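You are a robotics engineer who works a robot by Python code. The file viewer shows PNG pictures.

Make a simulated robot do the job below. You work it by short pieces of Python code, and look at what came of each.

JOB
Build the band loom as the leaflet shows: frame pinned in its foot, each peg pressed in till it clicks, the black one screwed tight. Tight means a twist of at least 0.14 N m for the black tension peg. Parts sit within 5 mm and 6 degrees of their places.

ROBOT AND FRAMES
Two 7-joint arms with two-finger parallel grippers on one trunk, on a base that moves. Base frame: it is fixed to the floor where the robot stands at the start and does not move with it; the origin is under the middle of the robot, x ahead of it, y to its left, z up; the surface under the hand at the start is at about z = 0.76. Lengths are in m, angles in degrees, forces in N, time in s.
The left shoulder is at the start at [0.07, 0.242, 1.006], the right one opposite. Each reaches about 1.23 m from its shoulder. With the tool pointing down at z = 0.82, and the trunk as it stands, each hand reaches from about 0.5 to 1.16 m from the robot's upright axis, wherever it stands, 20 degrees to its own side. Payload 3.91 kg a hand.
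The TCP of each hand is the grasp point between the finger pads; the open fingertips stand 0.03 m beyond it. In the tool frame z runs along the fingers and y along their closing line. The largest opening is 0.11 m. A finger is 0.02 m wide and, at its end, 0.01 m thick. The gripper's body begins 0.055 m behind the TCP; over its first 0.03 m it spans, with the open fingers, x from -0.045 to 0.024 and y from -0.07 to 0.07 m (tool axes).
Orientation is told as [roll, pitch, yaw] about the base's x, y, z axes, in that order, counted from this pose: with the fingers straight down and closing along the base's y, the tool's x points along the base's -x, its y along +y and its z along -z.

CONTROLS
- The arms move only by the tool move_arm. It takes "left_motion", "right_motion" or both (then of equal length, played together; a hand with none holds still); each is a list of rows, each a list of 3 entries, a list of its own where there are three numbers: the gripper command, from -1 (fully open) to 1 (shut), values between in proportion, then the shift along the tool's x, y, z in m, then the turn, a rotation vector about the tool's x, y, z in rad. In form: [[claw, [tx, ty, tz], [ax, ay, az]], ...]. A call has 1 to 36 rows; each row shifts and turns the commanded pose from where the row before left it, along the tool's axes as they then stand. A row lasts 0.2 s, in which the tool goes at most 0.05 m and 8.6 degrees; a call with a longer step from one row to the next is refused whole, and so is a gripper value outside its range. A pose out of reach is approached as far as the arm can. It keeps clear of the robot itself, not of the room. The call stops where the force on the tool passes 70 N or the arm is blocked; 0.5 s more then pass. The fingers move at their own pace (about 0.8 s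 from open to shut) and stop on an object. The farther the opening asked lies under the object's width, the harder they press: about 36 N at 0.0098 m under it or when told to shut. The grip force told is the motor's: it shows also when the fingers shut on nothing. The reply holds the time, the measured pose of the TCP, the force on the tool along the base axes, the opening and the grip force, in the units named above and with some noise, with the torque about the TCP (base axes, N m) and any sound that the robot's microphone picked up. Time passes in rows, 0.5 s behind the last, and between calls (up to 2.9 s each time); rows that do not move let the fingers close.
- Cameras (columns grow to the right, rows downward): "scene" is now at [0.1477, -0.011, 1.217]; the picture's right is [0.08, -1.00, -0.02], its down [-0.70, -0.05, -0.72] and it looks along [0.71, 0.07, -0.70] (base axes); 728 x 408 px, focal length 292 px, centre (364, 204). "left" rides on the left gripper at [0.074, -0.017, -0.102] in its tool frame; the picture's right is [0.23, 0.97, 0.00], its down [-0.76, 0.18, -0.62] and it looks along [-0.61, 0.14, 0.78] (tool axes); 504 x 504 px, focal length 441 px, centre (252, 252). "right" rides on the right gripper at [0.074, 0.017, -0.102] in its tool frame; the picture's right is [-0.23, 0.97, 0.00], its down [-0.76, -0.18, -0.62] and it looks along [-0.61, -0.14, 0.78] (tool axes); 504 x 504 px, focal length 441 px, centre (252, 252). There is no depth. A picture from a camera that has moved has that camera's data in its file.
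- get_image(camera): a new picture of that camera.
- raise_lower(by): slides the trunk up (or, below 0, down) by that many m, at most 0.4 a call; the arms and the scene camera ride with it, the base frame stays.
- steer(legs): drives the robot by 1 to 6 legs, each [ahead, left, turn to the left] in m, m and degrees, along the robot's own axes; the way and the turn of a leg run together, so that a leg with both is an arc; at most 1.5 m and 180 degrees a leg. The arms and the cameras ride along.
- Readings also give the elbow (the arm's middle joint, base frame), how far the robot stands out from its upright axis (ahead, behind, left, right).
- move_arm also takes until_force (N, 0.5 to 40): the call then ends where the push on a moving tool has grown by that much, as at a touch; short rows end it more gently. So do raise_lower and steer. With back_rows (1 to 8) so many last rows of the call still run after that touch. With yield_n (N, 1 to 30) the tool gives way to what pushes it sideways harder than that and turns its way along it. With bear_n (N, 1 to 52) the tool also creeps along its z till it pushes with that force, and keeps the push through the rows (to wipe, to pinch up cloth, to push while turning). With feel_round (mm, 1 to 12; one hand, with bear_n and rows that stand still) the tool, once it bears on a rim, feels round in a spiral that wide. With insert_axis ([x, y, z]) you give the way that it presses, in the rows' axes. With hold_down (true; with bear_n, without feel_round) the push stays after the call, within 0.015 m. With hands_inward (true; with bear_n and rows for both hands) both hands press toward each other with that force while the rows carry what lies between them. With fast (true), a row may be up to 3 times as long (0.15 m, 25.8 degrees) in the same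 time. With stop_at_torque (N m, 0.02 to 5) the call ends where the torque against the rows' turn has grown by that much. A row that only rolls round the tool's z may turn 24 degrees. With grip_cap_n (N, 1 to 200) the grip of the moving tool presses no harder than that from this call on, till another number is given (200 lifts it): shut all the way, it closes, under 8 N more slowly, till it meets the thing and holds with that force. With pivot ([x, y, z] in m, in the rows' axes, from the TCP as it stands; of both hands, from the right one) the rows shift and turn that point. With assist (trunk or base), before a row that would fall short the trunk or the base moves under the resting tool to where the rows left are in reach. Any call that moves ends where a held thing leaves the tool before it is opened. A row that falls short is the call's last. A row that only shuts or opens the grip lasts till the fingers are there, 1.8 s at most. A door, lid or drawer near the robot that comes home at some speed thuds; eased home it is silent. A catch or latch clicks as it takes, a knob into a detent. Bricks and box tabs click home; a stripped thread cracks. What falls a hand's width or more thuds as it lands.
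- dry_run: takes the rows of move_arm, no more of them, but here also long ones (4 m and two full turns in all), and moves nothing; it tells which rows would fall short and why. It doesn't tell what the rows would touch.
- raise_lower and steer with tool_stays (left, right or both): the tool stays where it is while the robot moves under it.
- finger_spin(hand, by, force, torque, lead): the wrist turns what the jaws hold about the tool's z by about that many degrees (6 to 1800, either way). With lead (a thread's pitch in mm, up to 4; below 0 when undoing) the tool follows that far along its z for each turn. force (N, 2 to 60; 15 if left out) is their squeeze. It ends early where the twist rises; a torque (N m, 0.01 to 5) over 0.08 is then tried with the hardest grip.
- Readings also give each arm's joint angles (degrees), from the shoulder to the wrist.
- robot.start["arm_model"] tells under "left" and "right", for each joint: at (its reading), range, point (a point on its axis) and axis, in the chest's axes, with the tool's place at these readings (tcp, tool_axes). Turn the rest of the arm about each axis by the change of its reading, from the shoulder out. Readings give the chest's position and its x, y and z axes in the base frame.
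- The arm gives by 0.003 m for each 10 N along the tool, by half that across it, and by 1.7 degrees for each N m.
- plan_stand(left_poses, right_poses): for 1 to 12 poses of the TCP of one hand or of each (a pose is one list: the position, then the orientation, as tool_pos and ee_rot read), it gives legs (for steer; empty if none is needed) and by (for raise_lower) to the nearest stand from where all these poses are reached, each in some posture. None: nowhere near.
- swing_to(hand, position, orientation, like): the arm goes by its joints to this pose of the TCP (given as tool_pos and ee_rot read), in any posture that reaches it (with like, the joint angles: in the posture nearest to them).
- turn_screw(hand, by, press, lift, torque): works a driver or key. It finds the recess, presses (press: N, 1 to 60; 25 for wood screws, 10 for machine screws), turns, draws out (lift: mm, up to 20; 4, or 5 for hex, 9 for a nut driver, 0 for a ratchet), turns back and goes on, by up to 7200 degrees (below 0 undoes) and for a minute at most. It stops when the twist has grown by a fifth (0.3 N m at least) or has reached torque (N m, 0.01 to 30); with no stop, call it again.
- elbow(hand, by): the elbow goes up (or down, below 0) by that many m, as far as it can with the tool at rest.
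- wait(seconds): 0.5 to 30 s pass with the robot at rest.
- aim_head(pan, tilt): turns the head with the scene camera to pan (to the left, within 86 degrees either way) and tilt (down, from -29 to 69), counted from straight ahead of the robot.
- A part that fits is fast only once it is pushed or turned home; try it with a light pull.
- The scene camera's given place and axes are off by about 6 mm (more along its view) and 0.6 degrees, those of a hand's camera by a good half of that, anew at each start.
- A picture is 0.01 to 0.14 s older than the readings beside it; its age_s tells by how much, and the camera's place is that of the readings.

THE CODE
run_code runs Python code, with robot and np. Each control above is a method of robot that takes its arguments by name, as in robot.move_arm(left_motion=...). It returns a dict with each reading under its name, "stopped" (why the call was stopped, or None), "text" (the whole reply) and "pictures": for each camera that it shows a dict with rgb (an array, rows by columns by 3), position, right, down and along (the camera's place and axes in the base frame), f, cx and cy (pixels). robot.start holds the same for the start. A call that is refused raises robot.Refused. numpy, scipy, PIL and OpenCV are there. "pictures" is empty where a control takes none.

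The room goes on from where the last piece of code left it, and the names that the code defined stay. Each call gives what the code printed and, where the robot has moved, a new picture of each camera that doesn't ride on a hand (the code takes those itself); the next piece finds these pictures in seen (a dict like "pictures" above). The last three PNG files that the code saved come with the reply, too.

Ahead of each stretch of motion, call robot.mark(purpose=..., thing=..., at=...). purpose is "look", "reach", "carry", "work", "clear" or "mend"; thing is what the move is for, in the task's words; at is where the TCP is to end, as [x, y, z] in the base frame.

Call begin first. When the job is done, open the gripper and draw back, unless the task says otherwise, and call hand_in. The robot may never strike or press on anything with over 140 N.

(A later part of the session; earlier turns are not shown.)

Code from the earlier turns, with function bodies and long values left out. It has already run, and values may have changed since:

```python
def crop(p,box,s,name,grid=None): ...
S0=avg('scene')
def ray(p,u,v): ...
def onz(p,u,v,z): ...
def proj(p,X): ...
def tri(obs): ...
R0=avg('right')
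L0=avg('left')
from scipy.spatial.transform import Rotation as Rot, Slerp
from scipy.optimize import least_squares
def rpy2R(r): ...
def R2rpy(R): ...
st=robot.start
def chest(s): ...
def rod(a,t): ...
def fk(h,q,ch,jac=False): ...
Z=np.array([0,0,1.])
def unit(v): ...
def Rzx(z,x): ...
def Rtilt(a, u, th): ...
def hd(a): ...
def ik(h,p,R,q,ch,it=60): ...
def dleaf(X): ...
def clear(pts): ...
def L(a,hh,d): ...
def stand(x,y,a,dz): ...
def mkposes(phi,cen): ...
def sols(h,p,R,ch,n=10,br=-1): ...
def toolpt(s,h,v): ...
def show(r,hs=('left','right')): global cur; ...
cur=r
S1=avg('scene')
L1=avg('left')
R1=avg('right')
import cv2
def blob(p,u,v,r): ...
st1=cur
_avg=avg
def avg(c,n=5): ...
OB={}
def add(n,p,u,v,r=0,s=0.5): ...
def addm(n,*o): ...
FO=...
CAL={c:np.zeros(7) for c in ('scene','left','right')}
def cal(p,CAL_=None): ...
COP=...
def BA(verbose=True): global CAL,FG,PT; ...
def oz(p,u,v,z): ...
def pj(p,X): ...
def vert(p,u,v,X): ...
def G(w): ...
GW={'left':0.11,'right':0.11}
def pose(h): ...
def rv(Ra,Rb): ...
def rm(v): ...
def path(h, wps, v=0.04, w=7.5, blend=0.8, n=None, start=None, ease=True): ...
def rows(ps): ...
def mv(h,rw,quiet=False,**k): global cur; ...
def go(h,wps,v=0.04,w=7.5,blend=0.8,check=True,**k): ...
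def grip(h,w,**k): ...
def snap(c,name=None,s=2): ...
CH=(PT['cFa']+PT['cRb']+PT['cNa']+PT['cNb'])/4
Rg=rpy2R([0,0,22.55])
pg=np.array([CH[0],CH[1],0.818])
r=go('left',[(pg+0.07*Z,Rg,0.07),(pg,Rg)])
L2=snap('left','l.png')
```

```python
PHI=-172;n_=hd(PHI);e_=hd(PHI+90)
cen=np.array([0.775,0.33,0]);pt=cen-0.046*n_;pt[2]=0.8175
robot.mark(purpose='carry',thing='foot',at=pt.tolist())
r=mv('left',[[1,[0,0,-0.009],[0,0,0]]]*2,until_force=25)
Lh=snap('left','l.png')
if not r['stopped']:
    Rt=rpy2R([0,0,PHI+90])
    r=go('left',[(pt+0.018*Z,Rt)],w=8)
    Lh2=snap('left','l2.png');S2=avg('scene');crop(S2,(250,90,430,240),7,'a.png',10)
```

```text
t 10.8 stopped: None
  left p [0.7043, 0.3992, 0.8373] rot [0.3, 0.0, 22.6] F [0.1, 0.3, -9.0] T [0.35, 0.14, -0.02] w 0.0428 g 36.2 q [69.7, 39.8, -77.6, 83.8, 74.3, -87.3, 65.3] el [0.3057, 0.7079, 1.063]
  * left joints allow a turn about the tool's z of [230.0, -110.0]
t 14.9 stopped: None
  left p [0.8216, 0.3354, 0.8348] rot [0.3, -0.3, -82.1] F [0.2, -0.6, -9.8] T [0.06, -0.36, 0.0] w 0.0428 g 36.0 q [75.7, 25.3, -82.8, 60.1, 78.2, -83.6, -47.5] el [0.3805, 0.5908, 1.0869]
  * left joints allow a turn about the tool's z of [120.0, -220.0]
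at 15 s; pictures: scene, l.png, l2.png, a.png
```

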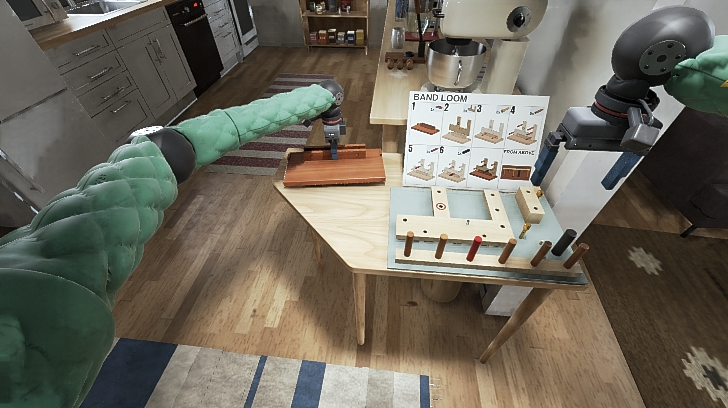

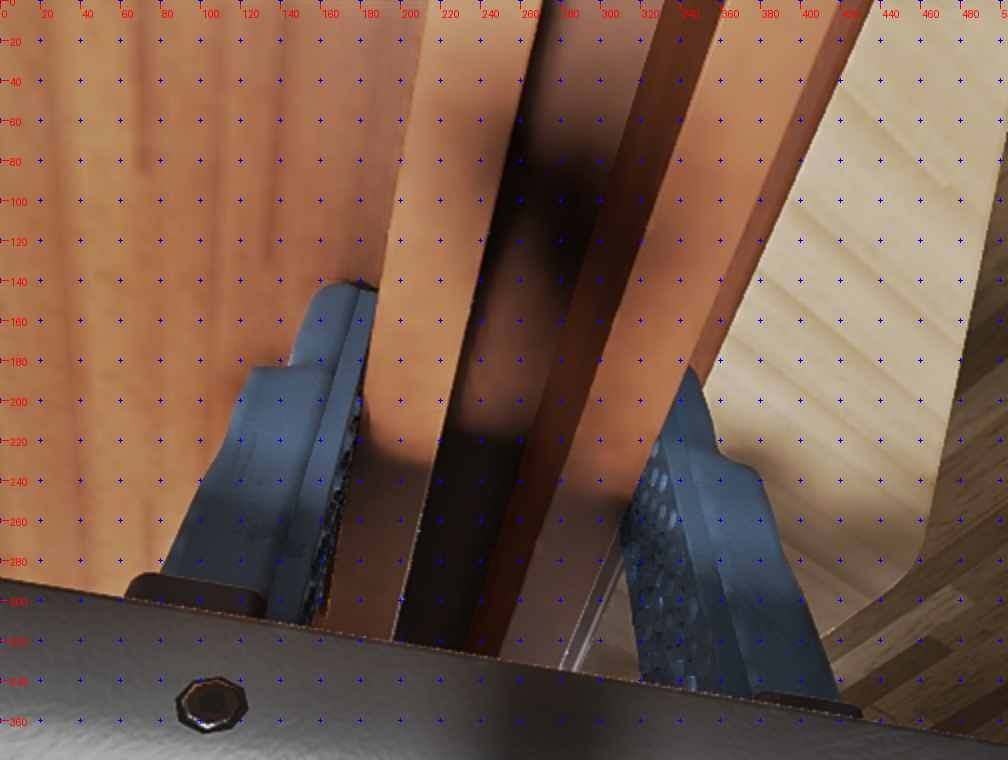

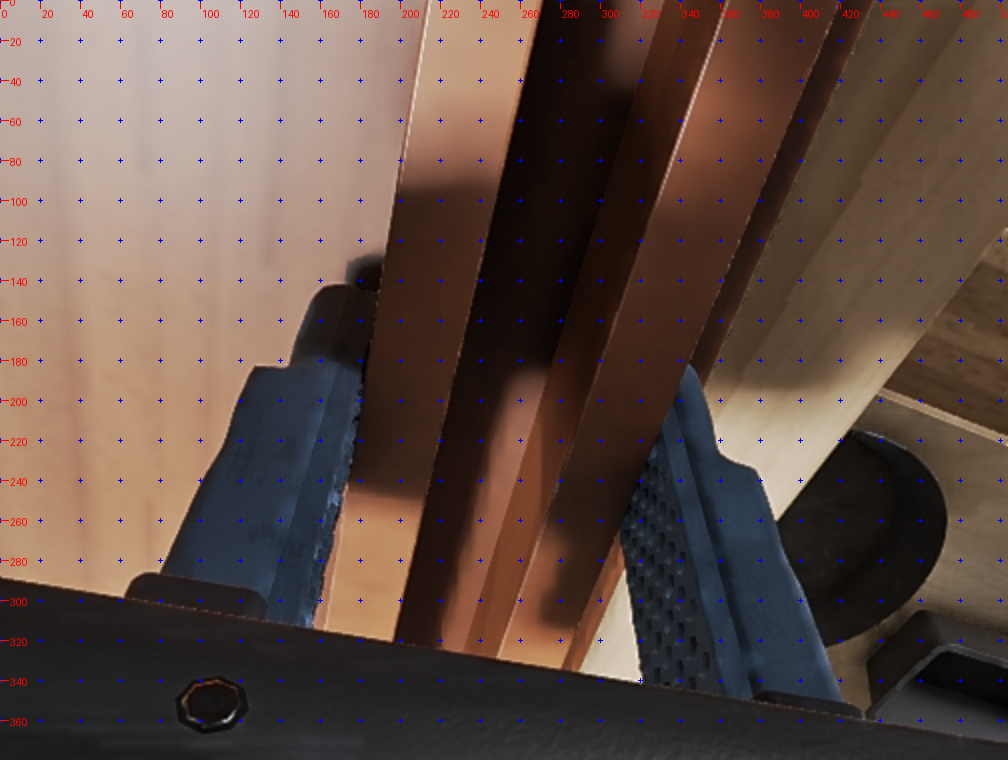

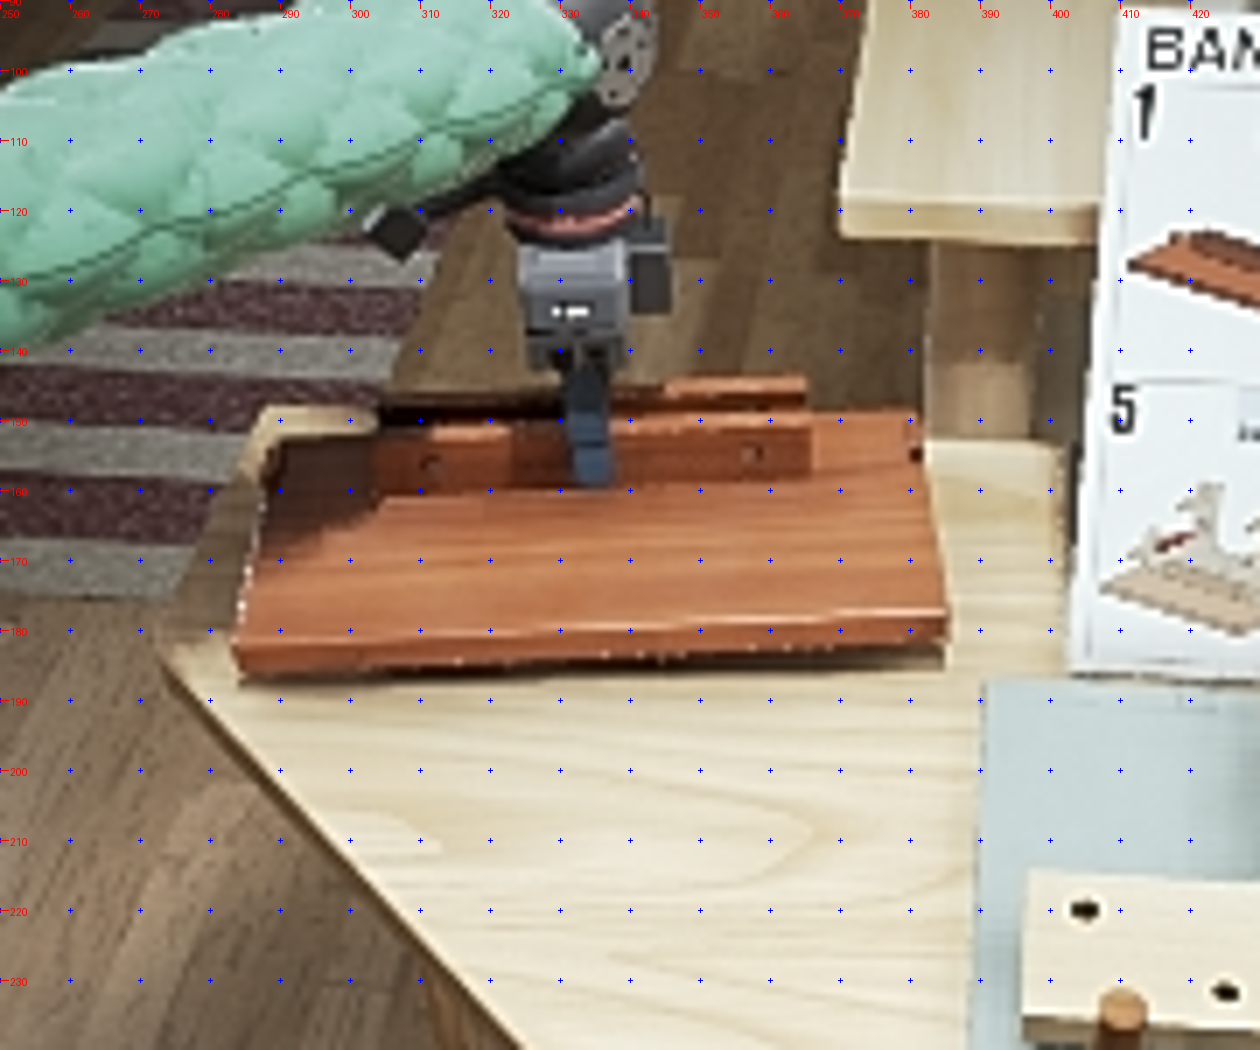

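```python
r=mv('left',[[1,[0,0,0.008],[0,0,0]],[1,[0,0,0.006],[0,0,0]],[1,[0,0,0.004],[0,0,0]],[1,[0,0,0.003],[0,0,0]]],until_force=9)
robot.mark(purpose='clear',thing='foot',at=[0.80,0.485,1.0])
r=grip('left',0.07);footrel=pose('left');L3=snap('left')
p,R=pose('left');Rt=rpy2R([0,0,PHI+90])
r=go('left',[(p+0.06*Z,Rt),(p-0.15*e_+(1.0-p[2])*Z,Rt,0.08)])
L4=snap('left','l.png',3);S3=avg('scene')
```

```text
t 16.7 stopped: stopped in row 4 (left hand): the force on the tool changed by as much as was asked; the commanded pose now lies on the row's line, as far along as the tool got
  left p [0.8216, 0.3368, 0.8184] rot [-0.1, -0.1, -82.2] F [0.0, 0.0, -8.0] T [0.19, -0.16, -0.25] w 0.0428 g 36.1 q [74.6, 24.7, -82.3, 58.9, 77.3, -83.3, -48.2] el [0.3817, 0.582, 1.078]
  * left joints allow a turn about the tool's z of [120.0, -220.0]
  * stopped in row 4 (left hand) the force on the tool changed by as much as was asked; the commanded pose now lies on the row's line, as far along as the tool got
t 18.1 stopped: None
  left p [0.8217, 0.3368, 0.8187] rot [-0.1, 0.0, -82.2] F [1.2, -0.2, -0.1] T [-0.01, -0.03, -0.03] w 0.0696 g 0.1 q [74.6, 24.6, -82.3, 58.6, 77.2, -83.4, -48.3] el [0.3819, 0.5827, 1.0788]
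  * left_mean force [0.13, -0.19, -2.3]
  * right_mean force [0.05, 0.02, 0.1]
  * left joints allow a turn about the tool's z of [120.0, -220.0]
t 21.0 stopped: None
  left p [0.7995, 0.4851, 0.9988] rot [0.1, -0.2, -81.9] F [-0.2, 0.1, 0.7] T [-0.02, 0.0, 0.0] w 0.0806 g 0.2 q [82.6, 38.0, -77.8, 68.1, 81.6, -94.2, -52.7] el [0.3345, 0.6971, 1.1551]
  * left joints allow a turn about the tool's z of [110.0, -230.0]
at 21 s; pictures: scene, l.png
```

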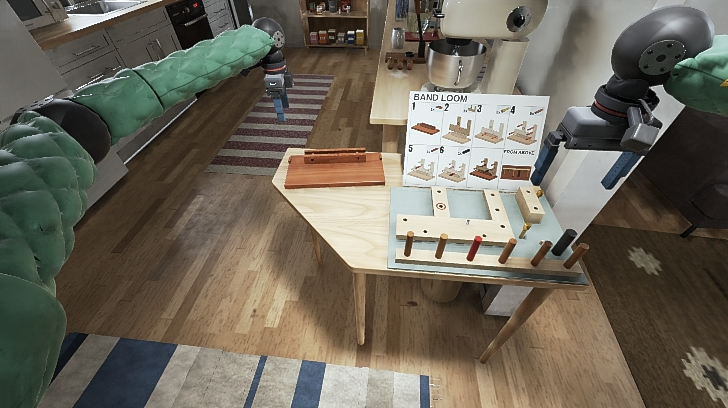

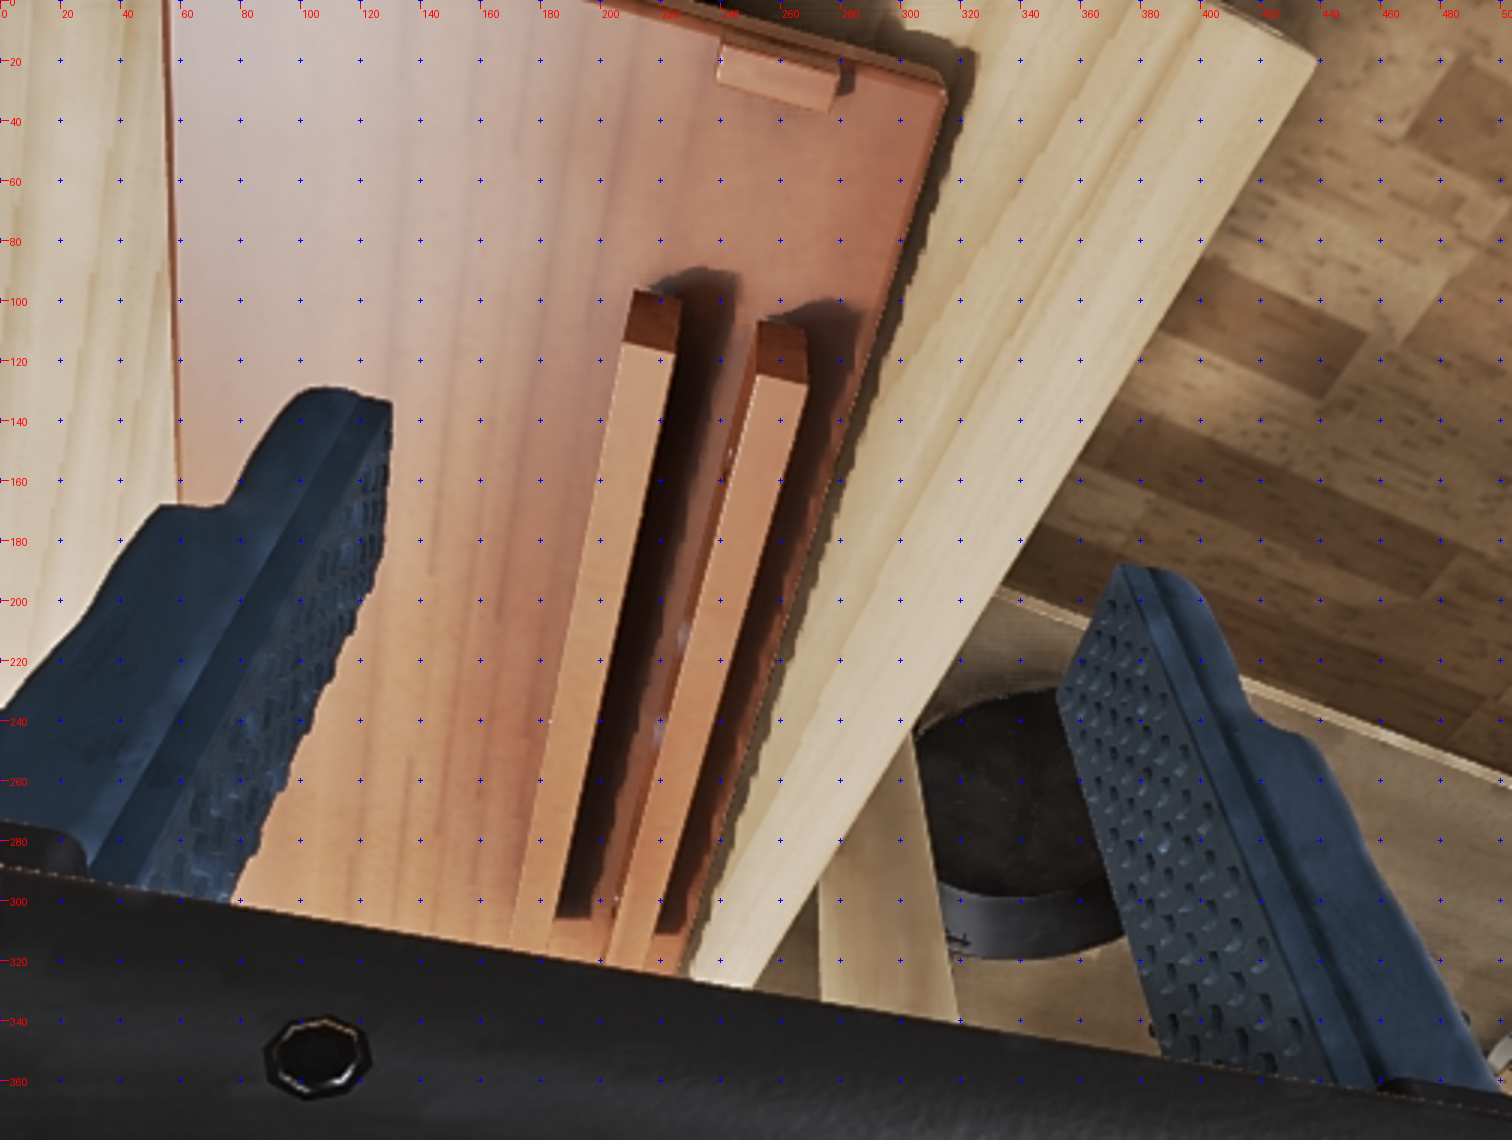

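```python
add('tFL',L4,438.7,20.3);FO+=[(L4,L4['st'],'left',1,-1,130.5,134.2),(L4,L4['st'],'left',1,1,373,187.7),(L4,L4['st'],'left',-1,1,351.7,232.5)]
BA(False)
print([oz(L4,u,v,0.8163) for u,v in [(207.5,113.5),(225,117.7),(252,124.3),(269.5,128.3),(170,313),(183.7,317),(202.7,320),(215.3,322)]])
print([oz(L4,u,v,0.7932) for u,v in [(239,26.5),(276,37.3)]],oz(L4,315.5,30,.7812))
qn=np.array(cur['right_joint angles']);ch=chest(cur)
FY=np.degrees(np.arctan2(*(PT['h1']-PT['r1'])[[1,0]]))-90;print('frame yaw',FY)
Rf=rpy2R([0,0,180+FY]);pf=np.array([0.572,-0.0188,0.800])
for br in (-1,1):
    s=sols('right',pf+0.12*Z,Rf,ch,br=br);z,qt,_=min(s,key=lambda a:abs(a[0]-1.2));print(np.round(qt))
    for t in np.linspace(0,1,7):
        X,R,pts=fk('right',qn+(qt-qn)*t,ch);print('  ',X,R[:,2],pts[3])
```

```text
rms 0.902331171318353 FG [-0.0005  0.0002 -0.    ]
scene [-0.0036  0.0076 -0.0041 -0.0074 -0.0016  0.0023  0.0014] sd [0.001  0.0009 0.0015 0.001  0.001  0.001  0.0024]
left [ 0.0003  0.001  -0.0013  0.0038  0.0016 -0.0064  0.002 ] sd [0.0004 0.0008 0.0013 0.0025 0.0018 0.0019 0.0045]
right [ 0.0028  0.0022  0.0047 -0.0046 -0.0037  0.0027  0.0028] sd [0.0003 0.0007 0.0012 0.0017 0.0016 0.0012 0.0032]
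[array([0.7854, 0.4416, 0.8163]), array([0.797 , 0.4432, 0.8163]), array([0.8153, 0.4455, 0.8163]), array([0.8272, 0.4473, 0.8163]), array([0.8115, 0.2495, 0.8163]), array([0.8248, 0.249 , 0.8163]), array([0.8424, 0.2517, 0.8163]), array([0.8542, 0.2535, 0.8163])]
[array([0.7874, 0.4933, 0.7932]), array([0.8117, 0.4962, 0.7932])] [0.8356 0.5076 0.7812]
frame yaw -0.7051722836063021
[  85.   44.  -93.  107.   84.  -84. -116.]
   [ 0.3774 -0.1683  1.1086] [-0.0001  0.0003 -1.    ] [ 0.1234 -0.5885  1.2008]
   [ 0.3769 -0.029   1.1328] [-0.2184  0.633  -0.7427] [ 0.1596 -0.5704  1.195 ]
   [0.4336 0.0572 1.2059] [-0.1197  0.9703 -0.2101] [ 0.1942 -0.5498  1.189 ]
   [0.5539 0.0763 1.228 ] [0.3311 0.941  0.0694] [ 0.227  -0.5266  1.1828]
   [0.6583 0.0514 1.1454] [ 0.7182  0.6696 -0.1895] [ 0.2578 -0.5011  1.1766]
   [0.6638 0.0139 1.0081] [ 0.605   0.3241 -0.7273] [ 0.2866 -0.4735  1.1703]
   [ 0.572  -0.0188  0.92  ] [ 0. -0. -1.] [ 0.313  -0.4438  1.1641]
[ 87.  44. -97. 107. -95.  82.  64.]
   [ 0.3774 -0.1683  1.1086] [-0.0001  0.0003 -1.    ] [ 0.1234 -0.5885  1.2008]
   [ 0.4163 -0.1441  1.0834] [-0.0117  0.0237 -0.9997] [ 0.16   -0.5703  1.1966]
   [ 0.4528 -0.1188  1.0551] [-0.0199  0.0369 -0.9992] [ 0.195  -0.5494  1.1927]
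   [ 0.4865 -0.0931  1.0239] [-0.0237  0.0404 -0.9989] [ 0.2281 -0.5261  1.1891]
   [ 0.5176 -0.0675  0.9906] [-0.0222  0.0348 -0.9992] [ 0.2594 -0.5004  1.1859]
   [ 0.546  -0.0426  0.9557] [-0.0145  0.021  -0.9997] [ 0.2885 -0.4725  1.1831]
   [ 0.572  -0.0188  0.92  ] [ 0.  0. -1.] [ 0.3154 -0.4427  1.1807]
at 21 s; pictures: none, as the robot has not moved
```

```python
robot.mark(purpose='reach',thing='frame',at=pf.tolist())
r=robot.swing_to(hand='right',position=(pf+0.10*Z).tolist(),orientation=[0,0,180+FY],like=[85,42,-97,106,84,-80,-116]);show(r)
R2=snap('right','r.png',3)
print([np.round(pj(p,PT['tFL'])-[u,v],1) for p,u,v,s in OB['tFL']])
for n in ['red','m','h1','p1','p2','peg1','peg2','peg3','peg4']: print(n,pj(R2,PT[n]))
```

```text
t 27.5 stopped: None
  left p [0.8001, 0.4852, 0.999] rot [0.1, -0.2, -81.9] F [0.2, -0.2, -0.4] T [0.0, -0.02, 0.01] w 0.0806 g 0.0 q [83.1, 38.3, -78.8, 68.4, 82.2, -93.8, -52.5] el [0.3353, 0.7002, 1.1615]
  right p [0.5714, -0.0194, 0.8992] rot [0.2, 0.0, 179.5] F [0.0, -0.7, -0.3] T [0.01, -0.01, 0.02] w 0.1101 g 0.1 q [85.9, 43.8, -97.1, 106.3, 83.8, -81.2, -116.4] el [0.3029, -0.4412, 1.1726]
[array([ 0. , -0.1]), array([0.2, 0.3]), array([0. , 0.2]), array([-0.1, -0. ])]
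red [232.5982  29.9811]
m [ 182.6554 -176.9944]
h1 [ 74.5549 205.7451]
p1 [191.7122 242.1612]
p2 [475.7252 187.9827]
peg1 [135.0273 440.7669]
peg2 [271.7636 424.0693]
peg3 [422.2151 405.7929]
peg4 [587.3003 384.788 ]
at 27 s; pictures: scene, r.png
```

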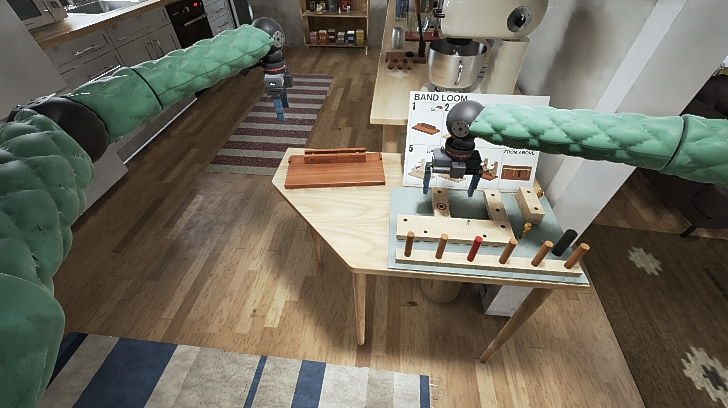

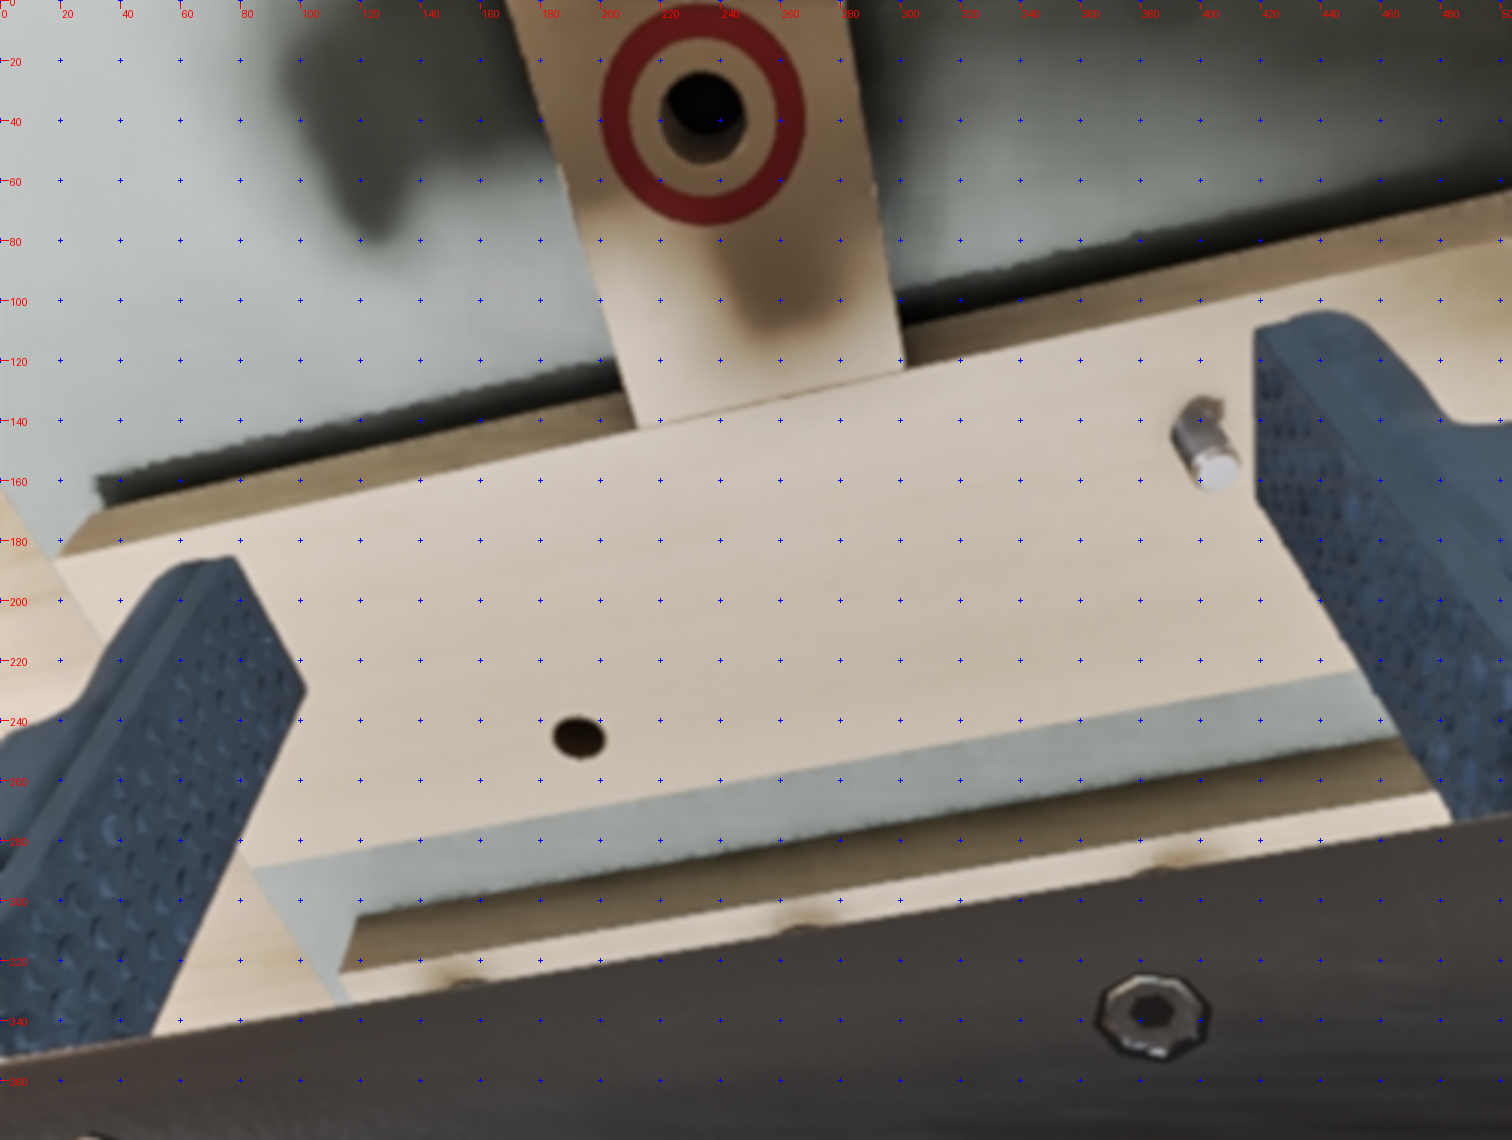

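```python
add('red',R2,234.3,38.7);add('p1',R2,193,245.6,r=14)
addm('mBR',(R2,302,122.7),(R1,408.5,162));addm('frTL',(R2,17.5,186),(S0,325,205.5),(S1,397,214))
COP[0]+=['mBR','frTL']
def BA(verbose=True):
    global CAL,PT,FG
    names=list(OB);X0=np.array([tri([(cal(p),u,v) for p,u,v,s in OB[n]])[0] for n in names])
    cams=['scene','left','right'];views={id(p):p for n in names for p,_,_,_ in OB[n]};vid={k:i for i,k in enumerate(views)};nv=len(vid)
    def res(x,det=False):
        C={c:x[7*i:7*i+7] for i,c in enumerate(cams)};fg=x[21:24];V=x[24:24+6*nv].reshape(-1,6);X=dict(zip(names,x[24+6*nv:].reshape(-1,3)));cache={};out=[];D={}
        def cc(p,own=False):
            k=(id(p),own)
            if k not in cache: cache[k]=cal(p,{p['cam']:C[p['cam']]+(np.r_[V[vid[id(p)]],0] if (not own and id(p) in vid) else 0)})
            return cache[k]
        for n in names:
            for p,u,v,s in OB[n]:
                e=proj(cc(p),X[n])-[u,v];out+=list(e/s)
                if det: D.setdefault(n,[]).append(np.round(e,1).tolist())
        for p,s,h,sx,sy,u,v in FO:
            e=proj(cc(p,p['cam']==h),toolpt(s,h,[sx*(0.01+fg[0]),sy*(s[h+'_gripper_width']/2+fg[1]),0.03+fg[2]]))-[u,v];out+=list(e/1.0)
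            if det: D.setdefault('fing',[]).append(np.round(e,1).tolist())
        for c in cams:
            k=1 if c=='scene' else 0.6;out+=list(C[c]/np.array([.006*k,.006*k,.008*k,.0105*k,.0105*k,.0105*k,.003]))
        out+=list(fg/[.0005,.0004,.001]);out+=list((V/np.array([.0003]*3+[.001]*3)).ravel())
        for g in COP:
            z=np.array([X[n][2] for n in g]);out+=list((z-z.mean())/0.0004)
        return (np.array(out),D) if det else np.array(out)
    x0=np.r_[np.concatenate([CAL[c] for c in cams]),0,0,0,np.zeros(6*nv),X0.ravel()]
    s=least_squares(res,x0,loss='soft_l1',f_scale=2,x_scale=1e-3,max_nfev=15)
    CAL={c:s.x[7*i:7*i+7] for i,c in enumerate(cams)};FG=s.x[21:24];PT=dict(zip(names,s.x[24+6*nv:].reshape(-1,3)))
    sd=np.sqrt(np.diag(np.linalg.inv(s.jac.T@s.jac)))
    r_,D=res(s.x,True);print('rms',np.sqrt((r_**2).mean()),'FG',FG)
    for i,c in enumerate(cams): print(c,CAL[c],'sd',sd[7*i:7*i+7])
    if verbose:
        for n in names: print(n,PT[n],np.abs(D[n]).max())
        print(D['fing']);print(s.x[24:24+6*nv].reshape(-1,6))
BA()
for p,s,h in ((R0,st,'right'),(R1,st1,'right'),(R2,R2['st'],'right'),(L0,st,'left'),(L1,st1,'left'),(L4,L4['st'],'left'),(L2,L2['st'],'left')):
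    R=rpy2R(s[h+'_ee_rot']);print(R.T@(p['position']-s[h+'_tool_pos']),R.T@p['along'],R.T@p['right'])
print([robot.get_image(camera='right')['pictures']['right']['position'] for _ in range(3)])
print([oz(R2,u,v,PT['red'][2]) for u,v in [(213,142.5),(302,122.7),(17.5,186),(84,290),(451,223),(398.5,145)]])
```

```text
rms 0.6642910836919372 FG [-0.0005  0.0004 -0.    ]
scene [-0.0034  0.0081 -0.004  -0.0074 -0.0015  0.0021  0.0007] sd [0.0012 0.0015 0.0014 0.0021 0.0016 0.0015 0.0021]
left [ 0.0004  0.0009 -0.0016  0.0032  0.0009 -0.0068  0.0006] sd [0.0005 0.0008 0.0012 0.0029 0.0025 0.0027 0.0029]
right [ 0.0029  0.0028  0.0045 -0.0014 -0.0044  0.0027  0.0006] sd [0.0004 0.0007 0.0011 0.0021 0.0018 0.0015 0.0024]
h1 [0.5332 0.0888 0.7929] 0.0
p1 [0.4935 0.0344 0.7931] 0.1
p2 [ 0.4916 -0.1255  0.793 ] 0.1
r1 [ 0.5299 -0.1835  0.7929] 0.1
r2 [ 0.5951 -0.1845  0.7929] 0.1
r3 [ 0.661  -0.1853  0.7929] 0.2
m [ 0.6632 -0.0201  0.793 ] 0.1
b1 [ 0.5917 -0.2868  0.8109] 0.1
b2 [ 0.6636 -0.2877  0.811 ] 0.1
red [ 0.5968 -0.0193  0.793 ] 0.3
frBR [ 0.4725 -0.205   0.7929] 0.5
pin1 [ 0.5137 -0.2359  0.824 ] 0.3
pin2 [ 0.6513 -0.3161  0.8241] 0.4
peg6 [ 0.4137 -0.3156  0.8691] 0.3
peg5 [ 0.4143 -0.235   0.8691] 0.2
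peg4 [ 0.4151 -0.1547  0.8691] 0.2
peg3 [ 0.4159 -0.0746  0.8691] 0.3
peg2 [0.4174 0.0055 0.8691] 0.2
peg1 [0.419  0.0855 0.8691] 0.2
blk [ 0.4714 -0.3202  0.8476] 0.3
fFR [0.9114 0.3396 0.7812] 0.4
fFL [0.8462 0.4955 0.7812] 0.5
fNL [0.5364 0.3662 0.7811] 0.4
fNR [0.6019 0.2109 0.7812] 0.3
cFa [0.815  0.4174 0.8159] 0.4
cRb [0.7988 0.4573 0.8158] 0.2
cNa [0.6123 0.3334 0.8158] 0.4
cNb [0.5957 0.3738 0.8158] 0.3
tFL [0.9158 0.5418 0.7613] 0.2
mBR [ 0.5525 -0.0413  0.7928] 0.5
frTL [0.5545 0.1126 0.7928] 0.7
[[0.3, -0.0], [-0.1, -0.4], [-0.2, 0.3], [-0.0, 0.0], [-0.4, 2.4], [-0.7, 2.0], [-1.0, 2.6], [-0.9, 1.8], [-0.5, -0.4], [-0.7, -0.6], [-0.1, -0.3], [-0.0, 0.4], [-0.5, 0.1], [0.3, 0.6], [-0.9, -0.1], [0.2, 0.2], [0.8, -5.5], [0.9, -4.9], [1.3, -4.9]]
[[-0.0001 -0.     -0.      0.0001 -0.      0.0002]
 [ 0.      0.      0.     -0.0001  0.     -0.0002]
 [ 0.0001  0.0001  0.0001 -0.0005  0.0001  0.0002]
 [-0.     -0.     -0.0001  0.     -0.0002 -0.    ]
 [-0.     -0.0001 -0.      0.0004  0.0001 -0.0002]
 [-0.      0.0001  0.     -0.0003 -0.0003  0.0001]
 [ 0.0001 -0.0001 -0.      0.0004  0.0005  0.0001]
 [-0.     -0.      0.      0.0001 -0.0001 -0.0001]]
[ 0.0741  0.0173 -0.1012] [-0.607  -0.1421  0.7819] [-0.2263  0.9741  0.0013]
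[ 0.0744  0.0172 -0.1019] [-0.6076 -0.1404  0.7817] [-0.225   0.9744  0.0002]
[ 0.0747  0.0164 -0.1017] [-0.6071 -0.1421  0.7818] [-0.2273  0.9738  0.0004]
[ 0.0739 -0.0173 -0.0998] [-0.6044  0.1442  0.7836] [ 0.2291  0.9734 -0.0023]
[ 0.0718 -0.0173 -0.1025] [-0.6055  0.1427  0.783 ] [ 0.2268  0.9739 -0.0021]
[ 0.0717 -0.0166 -0.1003] [-0.6054  0.1411  0.7833] [0.2276 0.9737 0.0005]
[ 0.0753 -0.0163 -0.1035] [-0.6072  0.1421  0.7818] [ 0.2267  0.9739 -0.0009]
[array([ 0.646 , -0.0361,  1.001 ]), array([ 0.646 , -0.0361,  1.001 ]), array([ 0.646 , -0.0361,  1.001 ])]
[array([0.5532, 0.0036, 0.793 ]), array([ 0.5526, -0.0412,  0.793 ]), array([0.5546, 0.1122, 0.793 ]), array([0.4763, 0.1137, 0.793 ]), array([ 0.4737, -0.1133,  0.793 ]), array([ 0.5295, -0.0862,  0.793 ])]
at 27 s; pictures: none, as the robot has not moved
```

```python
L5=snap('left');s=cur;h='left';R=rpy2R(s[h+'_ee_rot']);print(R.T@(L5['position']-s[h+'_tool_pos']),L5['position'],L4['position'],L5['along'],L4['along'])
def shift(a,b,box):
    f=lambda p:p['rgb'].astype(np.float32).mean(2)[box[1]:box[3],box[0]:box[2]]
    M=np.eye(2,3,dtype=np.float32);_,M=cv2.findTransformECC(f(a),f(b),M,cv2.MOTION_TRANSLATION);return M[:,2]
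print(shift(L4,L5,(190,80,290,150)));X=oz(L4,240,115,.81);print(pj(L5,X)-[240,115])
print(robot.get_image(camera='left').keys())
```

```text
[ 0.0734 -0.0178 -0.1009] [0.7719 0.5557 1.0996] [0.7727 0.5541 1.0988] [ 0.228  -0.5832 -0.7797] [ 0.2267 -0.582  -0.7809]
[-0.3265  0.9751]
[-0.0902  1.1946]
dict_keys(['stopped', 'text', 'taken', 'pictures'])
at 27 s; pictures: none, as the robot has not moved
```

```python
def mount(h):
    s=1 if h=='right' else -1
    al=unit([-0.6068,-0.142*s,0.782]);ri=np.array([-0.227*s,0.974,0.0008*s]);ri=unit(ri-al*(ri@al))
    return dict(position=np.array([0.074,0.017*s,-0.1018]),along=al,right=ri,down=np.cross(al,ri),f=440.9,cx=252,cy=252,cam=h)
MT={h:mount(h) for h in('left','right')}
def own(h,w): return {h+'_tool_pos':[0,0,0],h+'_ee_rot':R2rpy(np.eye(3)),h+'_gripper_width':w}
FO=[((MT[h],own(h,s[h+'_gripper_width']),h,*o) if p['cam']==h else (p,s,h,*o)) for p,s,h,*o in FO]
BA(False);print(PT['red'],PT['mBR'],PT['fFR'],PT['cFa'],PT['peg4'])
pf=np.array([0.571,-0.0190,0.8005])
r=go('right',[(pf+0.04*Z,Rf,0.07),(pf,Rf)],v=0.03)
R3=snap('right')
if not r['stopped'] and np.linalg.norm(r['right_force'])<4: grip('right',0)
R4=snap('right','r.png');fgrasp=pose('right')
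```

```text
rms 0.34203822297381564 FG [-0.0003  0.0005 -0.0001]
scene [-0.0036  0.0082 -0.0041 -0.0076 -0.001   0.0016  0.001 ] sd [0.0012 0.0015 0.0014 0.0021 0.0016 0.0015 0.0021]
left [ 0.0002 -0.     -0.0002  0.0028  0.0016 -0.0062  0.0003] sd [0.0005 0.0007 0.0012 0.0029 0.0025 0.002  0.0029]
right [ 0.0033  0.0023  0.0044 -0.0024 -0.0052  0.0022  0.001 ] sd [0.0004 0.0007 0.0012 0.0021 0.0018 0.0015 0.0024]
[ 0.5969 -0.0195  0.7927] [ 0.5526 -0.0415  0.7925] [0.9114 0.3397 0.7804] [0.8151 0.4174 0.815 ] [ 0.4149 -0.1547  0.8691]
t 28.8 stopped: None
  right p [0.572, -0.0172, 0.8009] rot [0.1, -0.1, 179.1] F [0.3, -0.7, 0.9] T [-0.02, -0.01, 0.01] w 0.07 g 0.1 q [79.2, 42.2, -98.9, 102.6, 77.9, -76.1, -116.4] el [0.3049, -0.4286, 1.1227]
  * right joints allow a turn about the tool's z of [290.0, -50.0]
t 29.9 stopped: None
  right p [0.5718, -0.0189, 0.8015] rot [-0.3, -0.2, 179.0] F [-0.4, -1.7, -1.2] T [-0.32, 0.02, -0.1] w 0.0447 g 36.0 q [79.1, 42.4, -98.7, 102.7, 78.2, -75.9, -116.7] el [0.3044, -0.4311, 1.1216]
  * left_mean force [0.08, -0.03, 0.05]
  * right_mean force [0.06, -0.27, 0.28]
  * right joints allow a turn about the tool's z of [290.0, -50.0]
at 30 s; pictures: scene, r.png
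```

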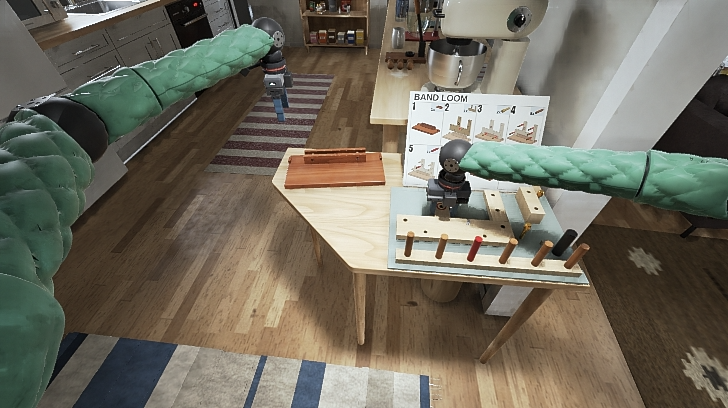

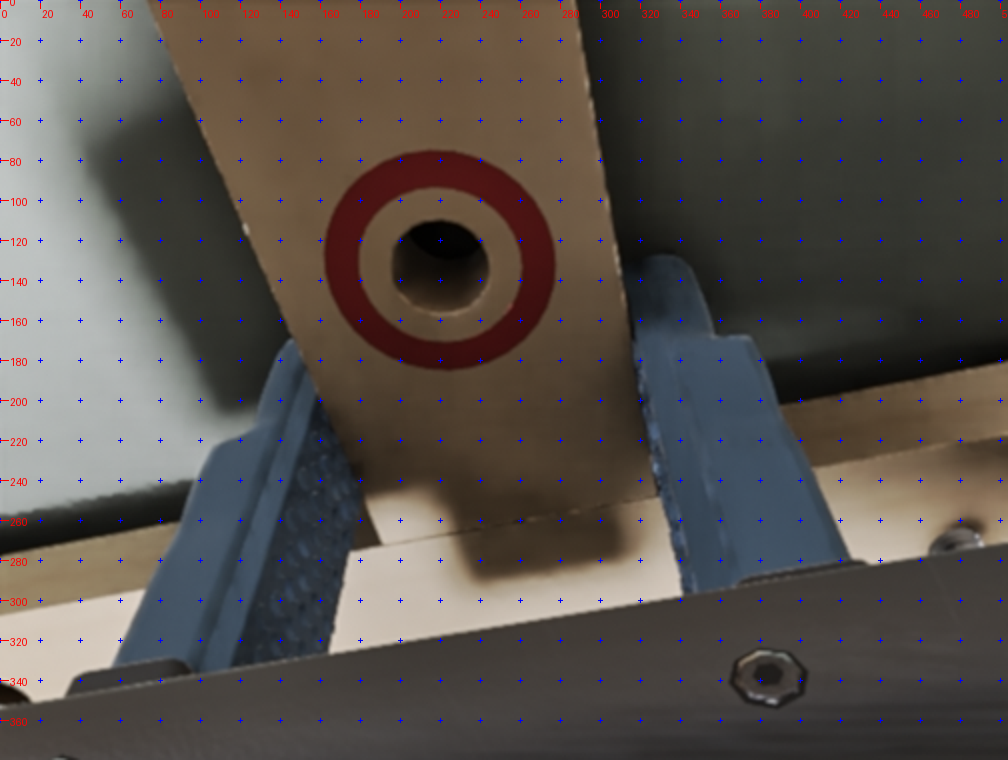

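```python
PHI=-172.0;n_=hd(PHI);e_=hd(PHI+90);O=np.array([0.8216,0.3360,0.781])+0.009*n_
def L(a,hh,d): return O+a*e_+hh*Z+d*n_
Rh=Rtilt(-n_,Z,0)
LB=np.array([0.715,0.091,0.763]);LU=np.array([0.148,0,0.262]);LV=np.array([0,-0.42,0])
Of=np.array([0.4745,-0.0457,0.7927]);Mf=np.array([hd(FY-90),hd(FY),Z])
HO={k:Mf@(PT[k]-Of) for k in ['h1','p1','p2','r1','r2','r3','m','red']};print(HO)
p,R=fgrasp;tf=Mf@(p-Of);print(tf)
corn=[R.T@(Of+Mf.T@np.array(c)-p) for c in [(.16,0,-.018),(.16,.21,-.018),(-.16,0,-.018),(-.16,.08,0),(-.05,.21,-.018)]]
def Rmix(a,b,s): return a@rm(rv(a,b)*s)
wps=[(p+0.07*Z,R),([0.63,0.27,0.95],Rmix(R,Rh,.7)),(L(tf[0],tf[1]+0.052,tf[2]),Rh)]
ps=path('right',wps,0.035,7.5,1.2)
print(len(ps),min(dleaf(a+b@c) for a,b,_ in ps for c in corn),min((a+b@c)[2] for a,b,_ in ps[3:] for c in corn))
robot.mark(purpose='carry',thing='frame',at=L(*tf).tolist())
r=go('right',wps,0.035,7.5,1.2)
R5=snap('right','r.png');L6=snap('left','l.png',3);S4=avg('scene');crop(S4,(250,60,430,240),6,'a.png',10)
```

```text
{'h1': array([-0.1352,  0.057 , -0.0001]), 'p1': array([-0.0802,  0.018 ,  0.    ]), 'p2': array([ 0.0797,  0.0181, -0.0001]), 'r1': array([ 0.1373,  0.0571, -0.0001]), 'r2': array([ 0.1374,  0.1224, -0.0001]), 'r3': array([ 0.1375,  0.1883, -0.0001]), 'm': array([-0.0278,  0.1884, -0.0001]), 'red': array([-0.0277,  0.1221, -0.    ])}
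[-0.028   0.097   0.0088]
19 0.032108135721290135 0.832343973245493
t 31.3 stopped: stopped in row 4 (right hand): the held thing left the tool; the commanded pose is now the measured one
  right p [0.5797, 0.0228, 0.8825] rot [-0.9, 9.3, 179.9] F [0.1, -0.2, 1.4] T [-0.02, -0.04, 0.0] w 0.0005 g 26.0 q [84.5, 41.1, -97.6, 108.0, 73.5, -76.3, -110.4] el [0.3181, -0.4217, 1.1606]
  * right joints allow a turn about the tool's z of [310.0, -60.0]
  * stopped in row 4 (right hand) the held thing left the tool; the commanded pose is now the measured one
at 31 s; pictures: scene, r.png, l.png, a.png
```

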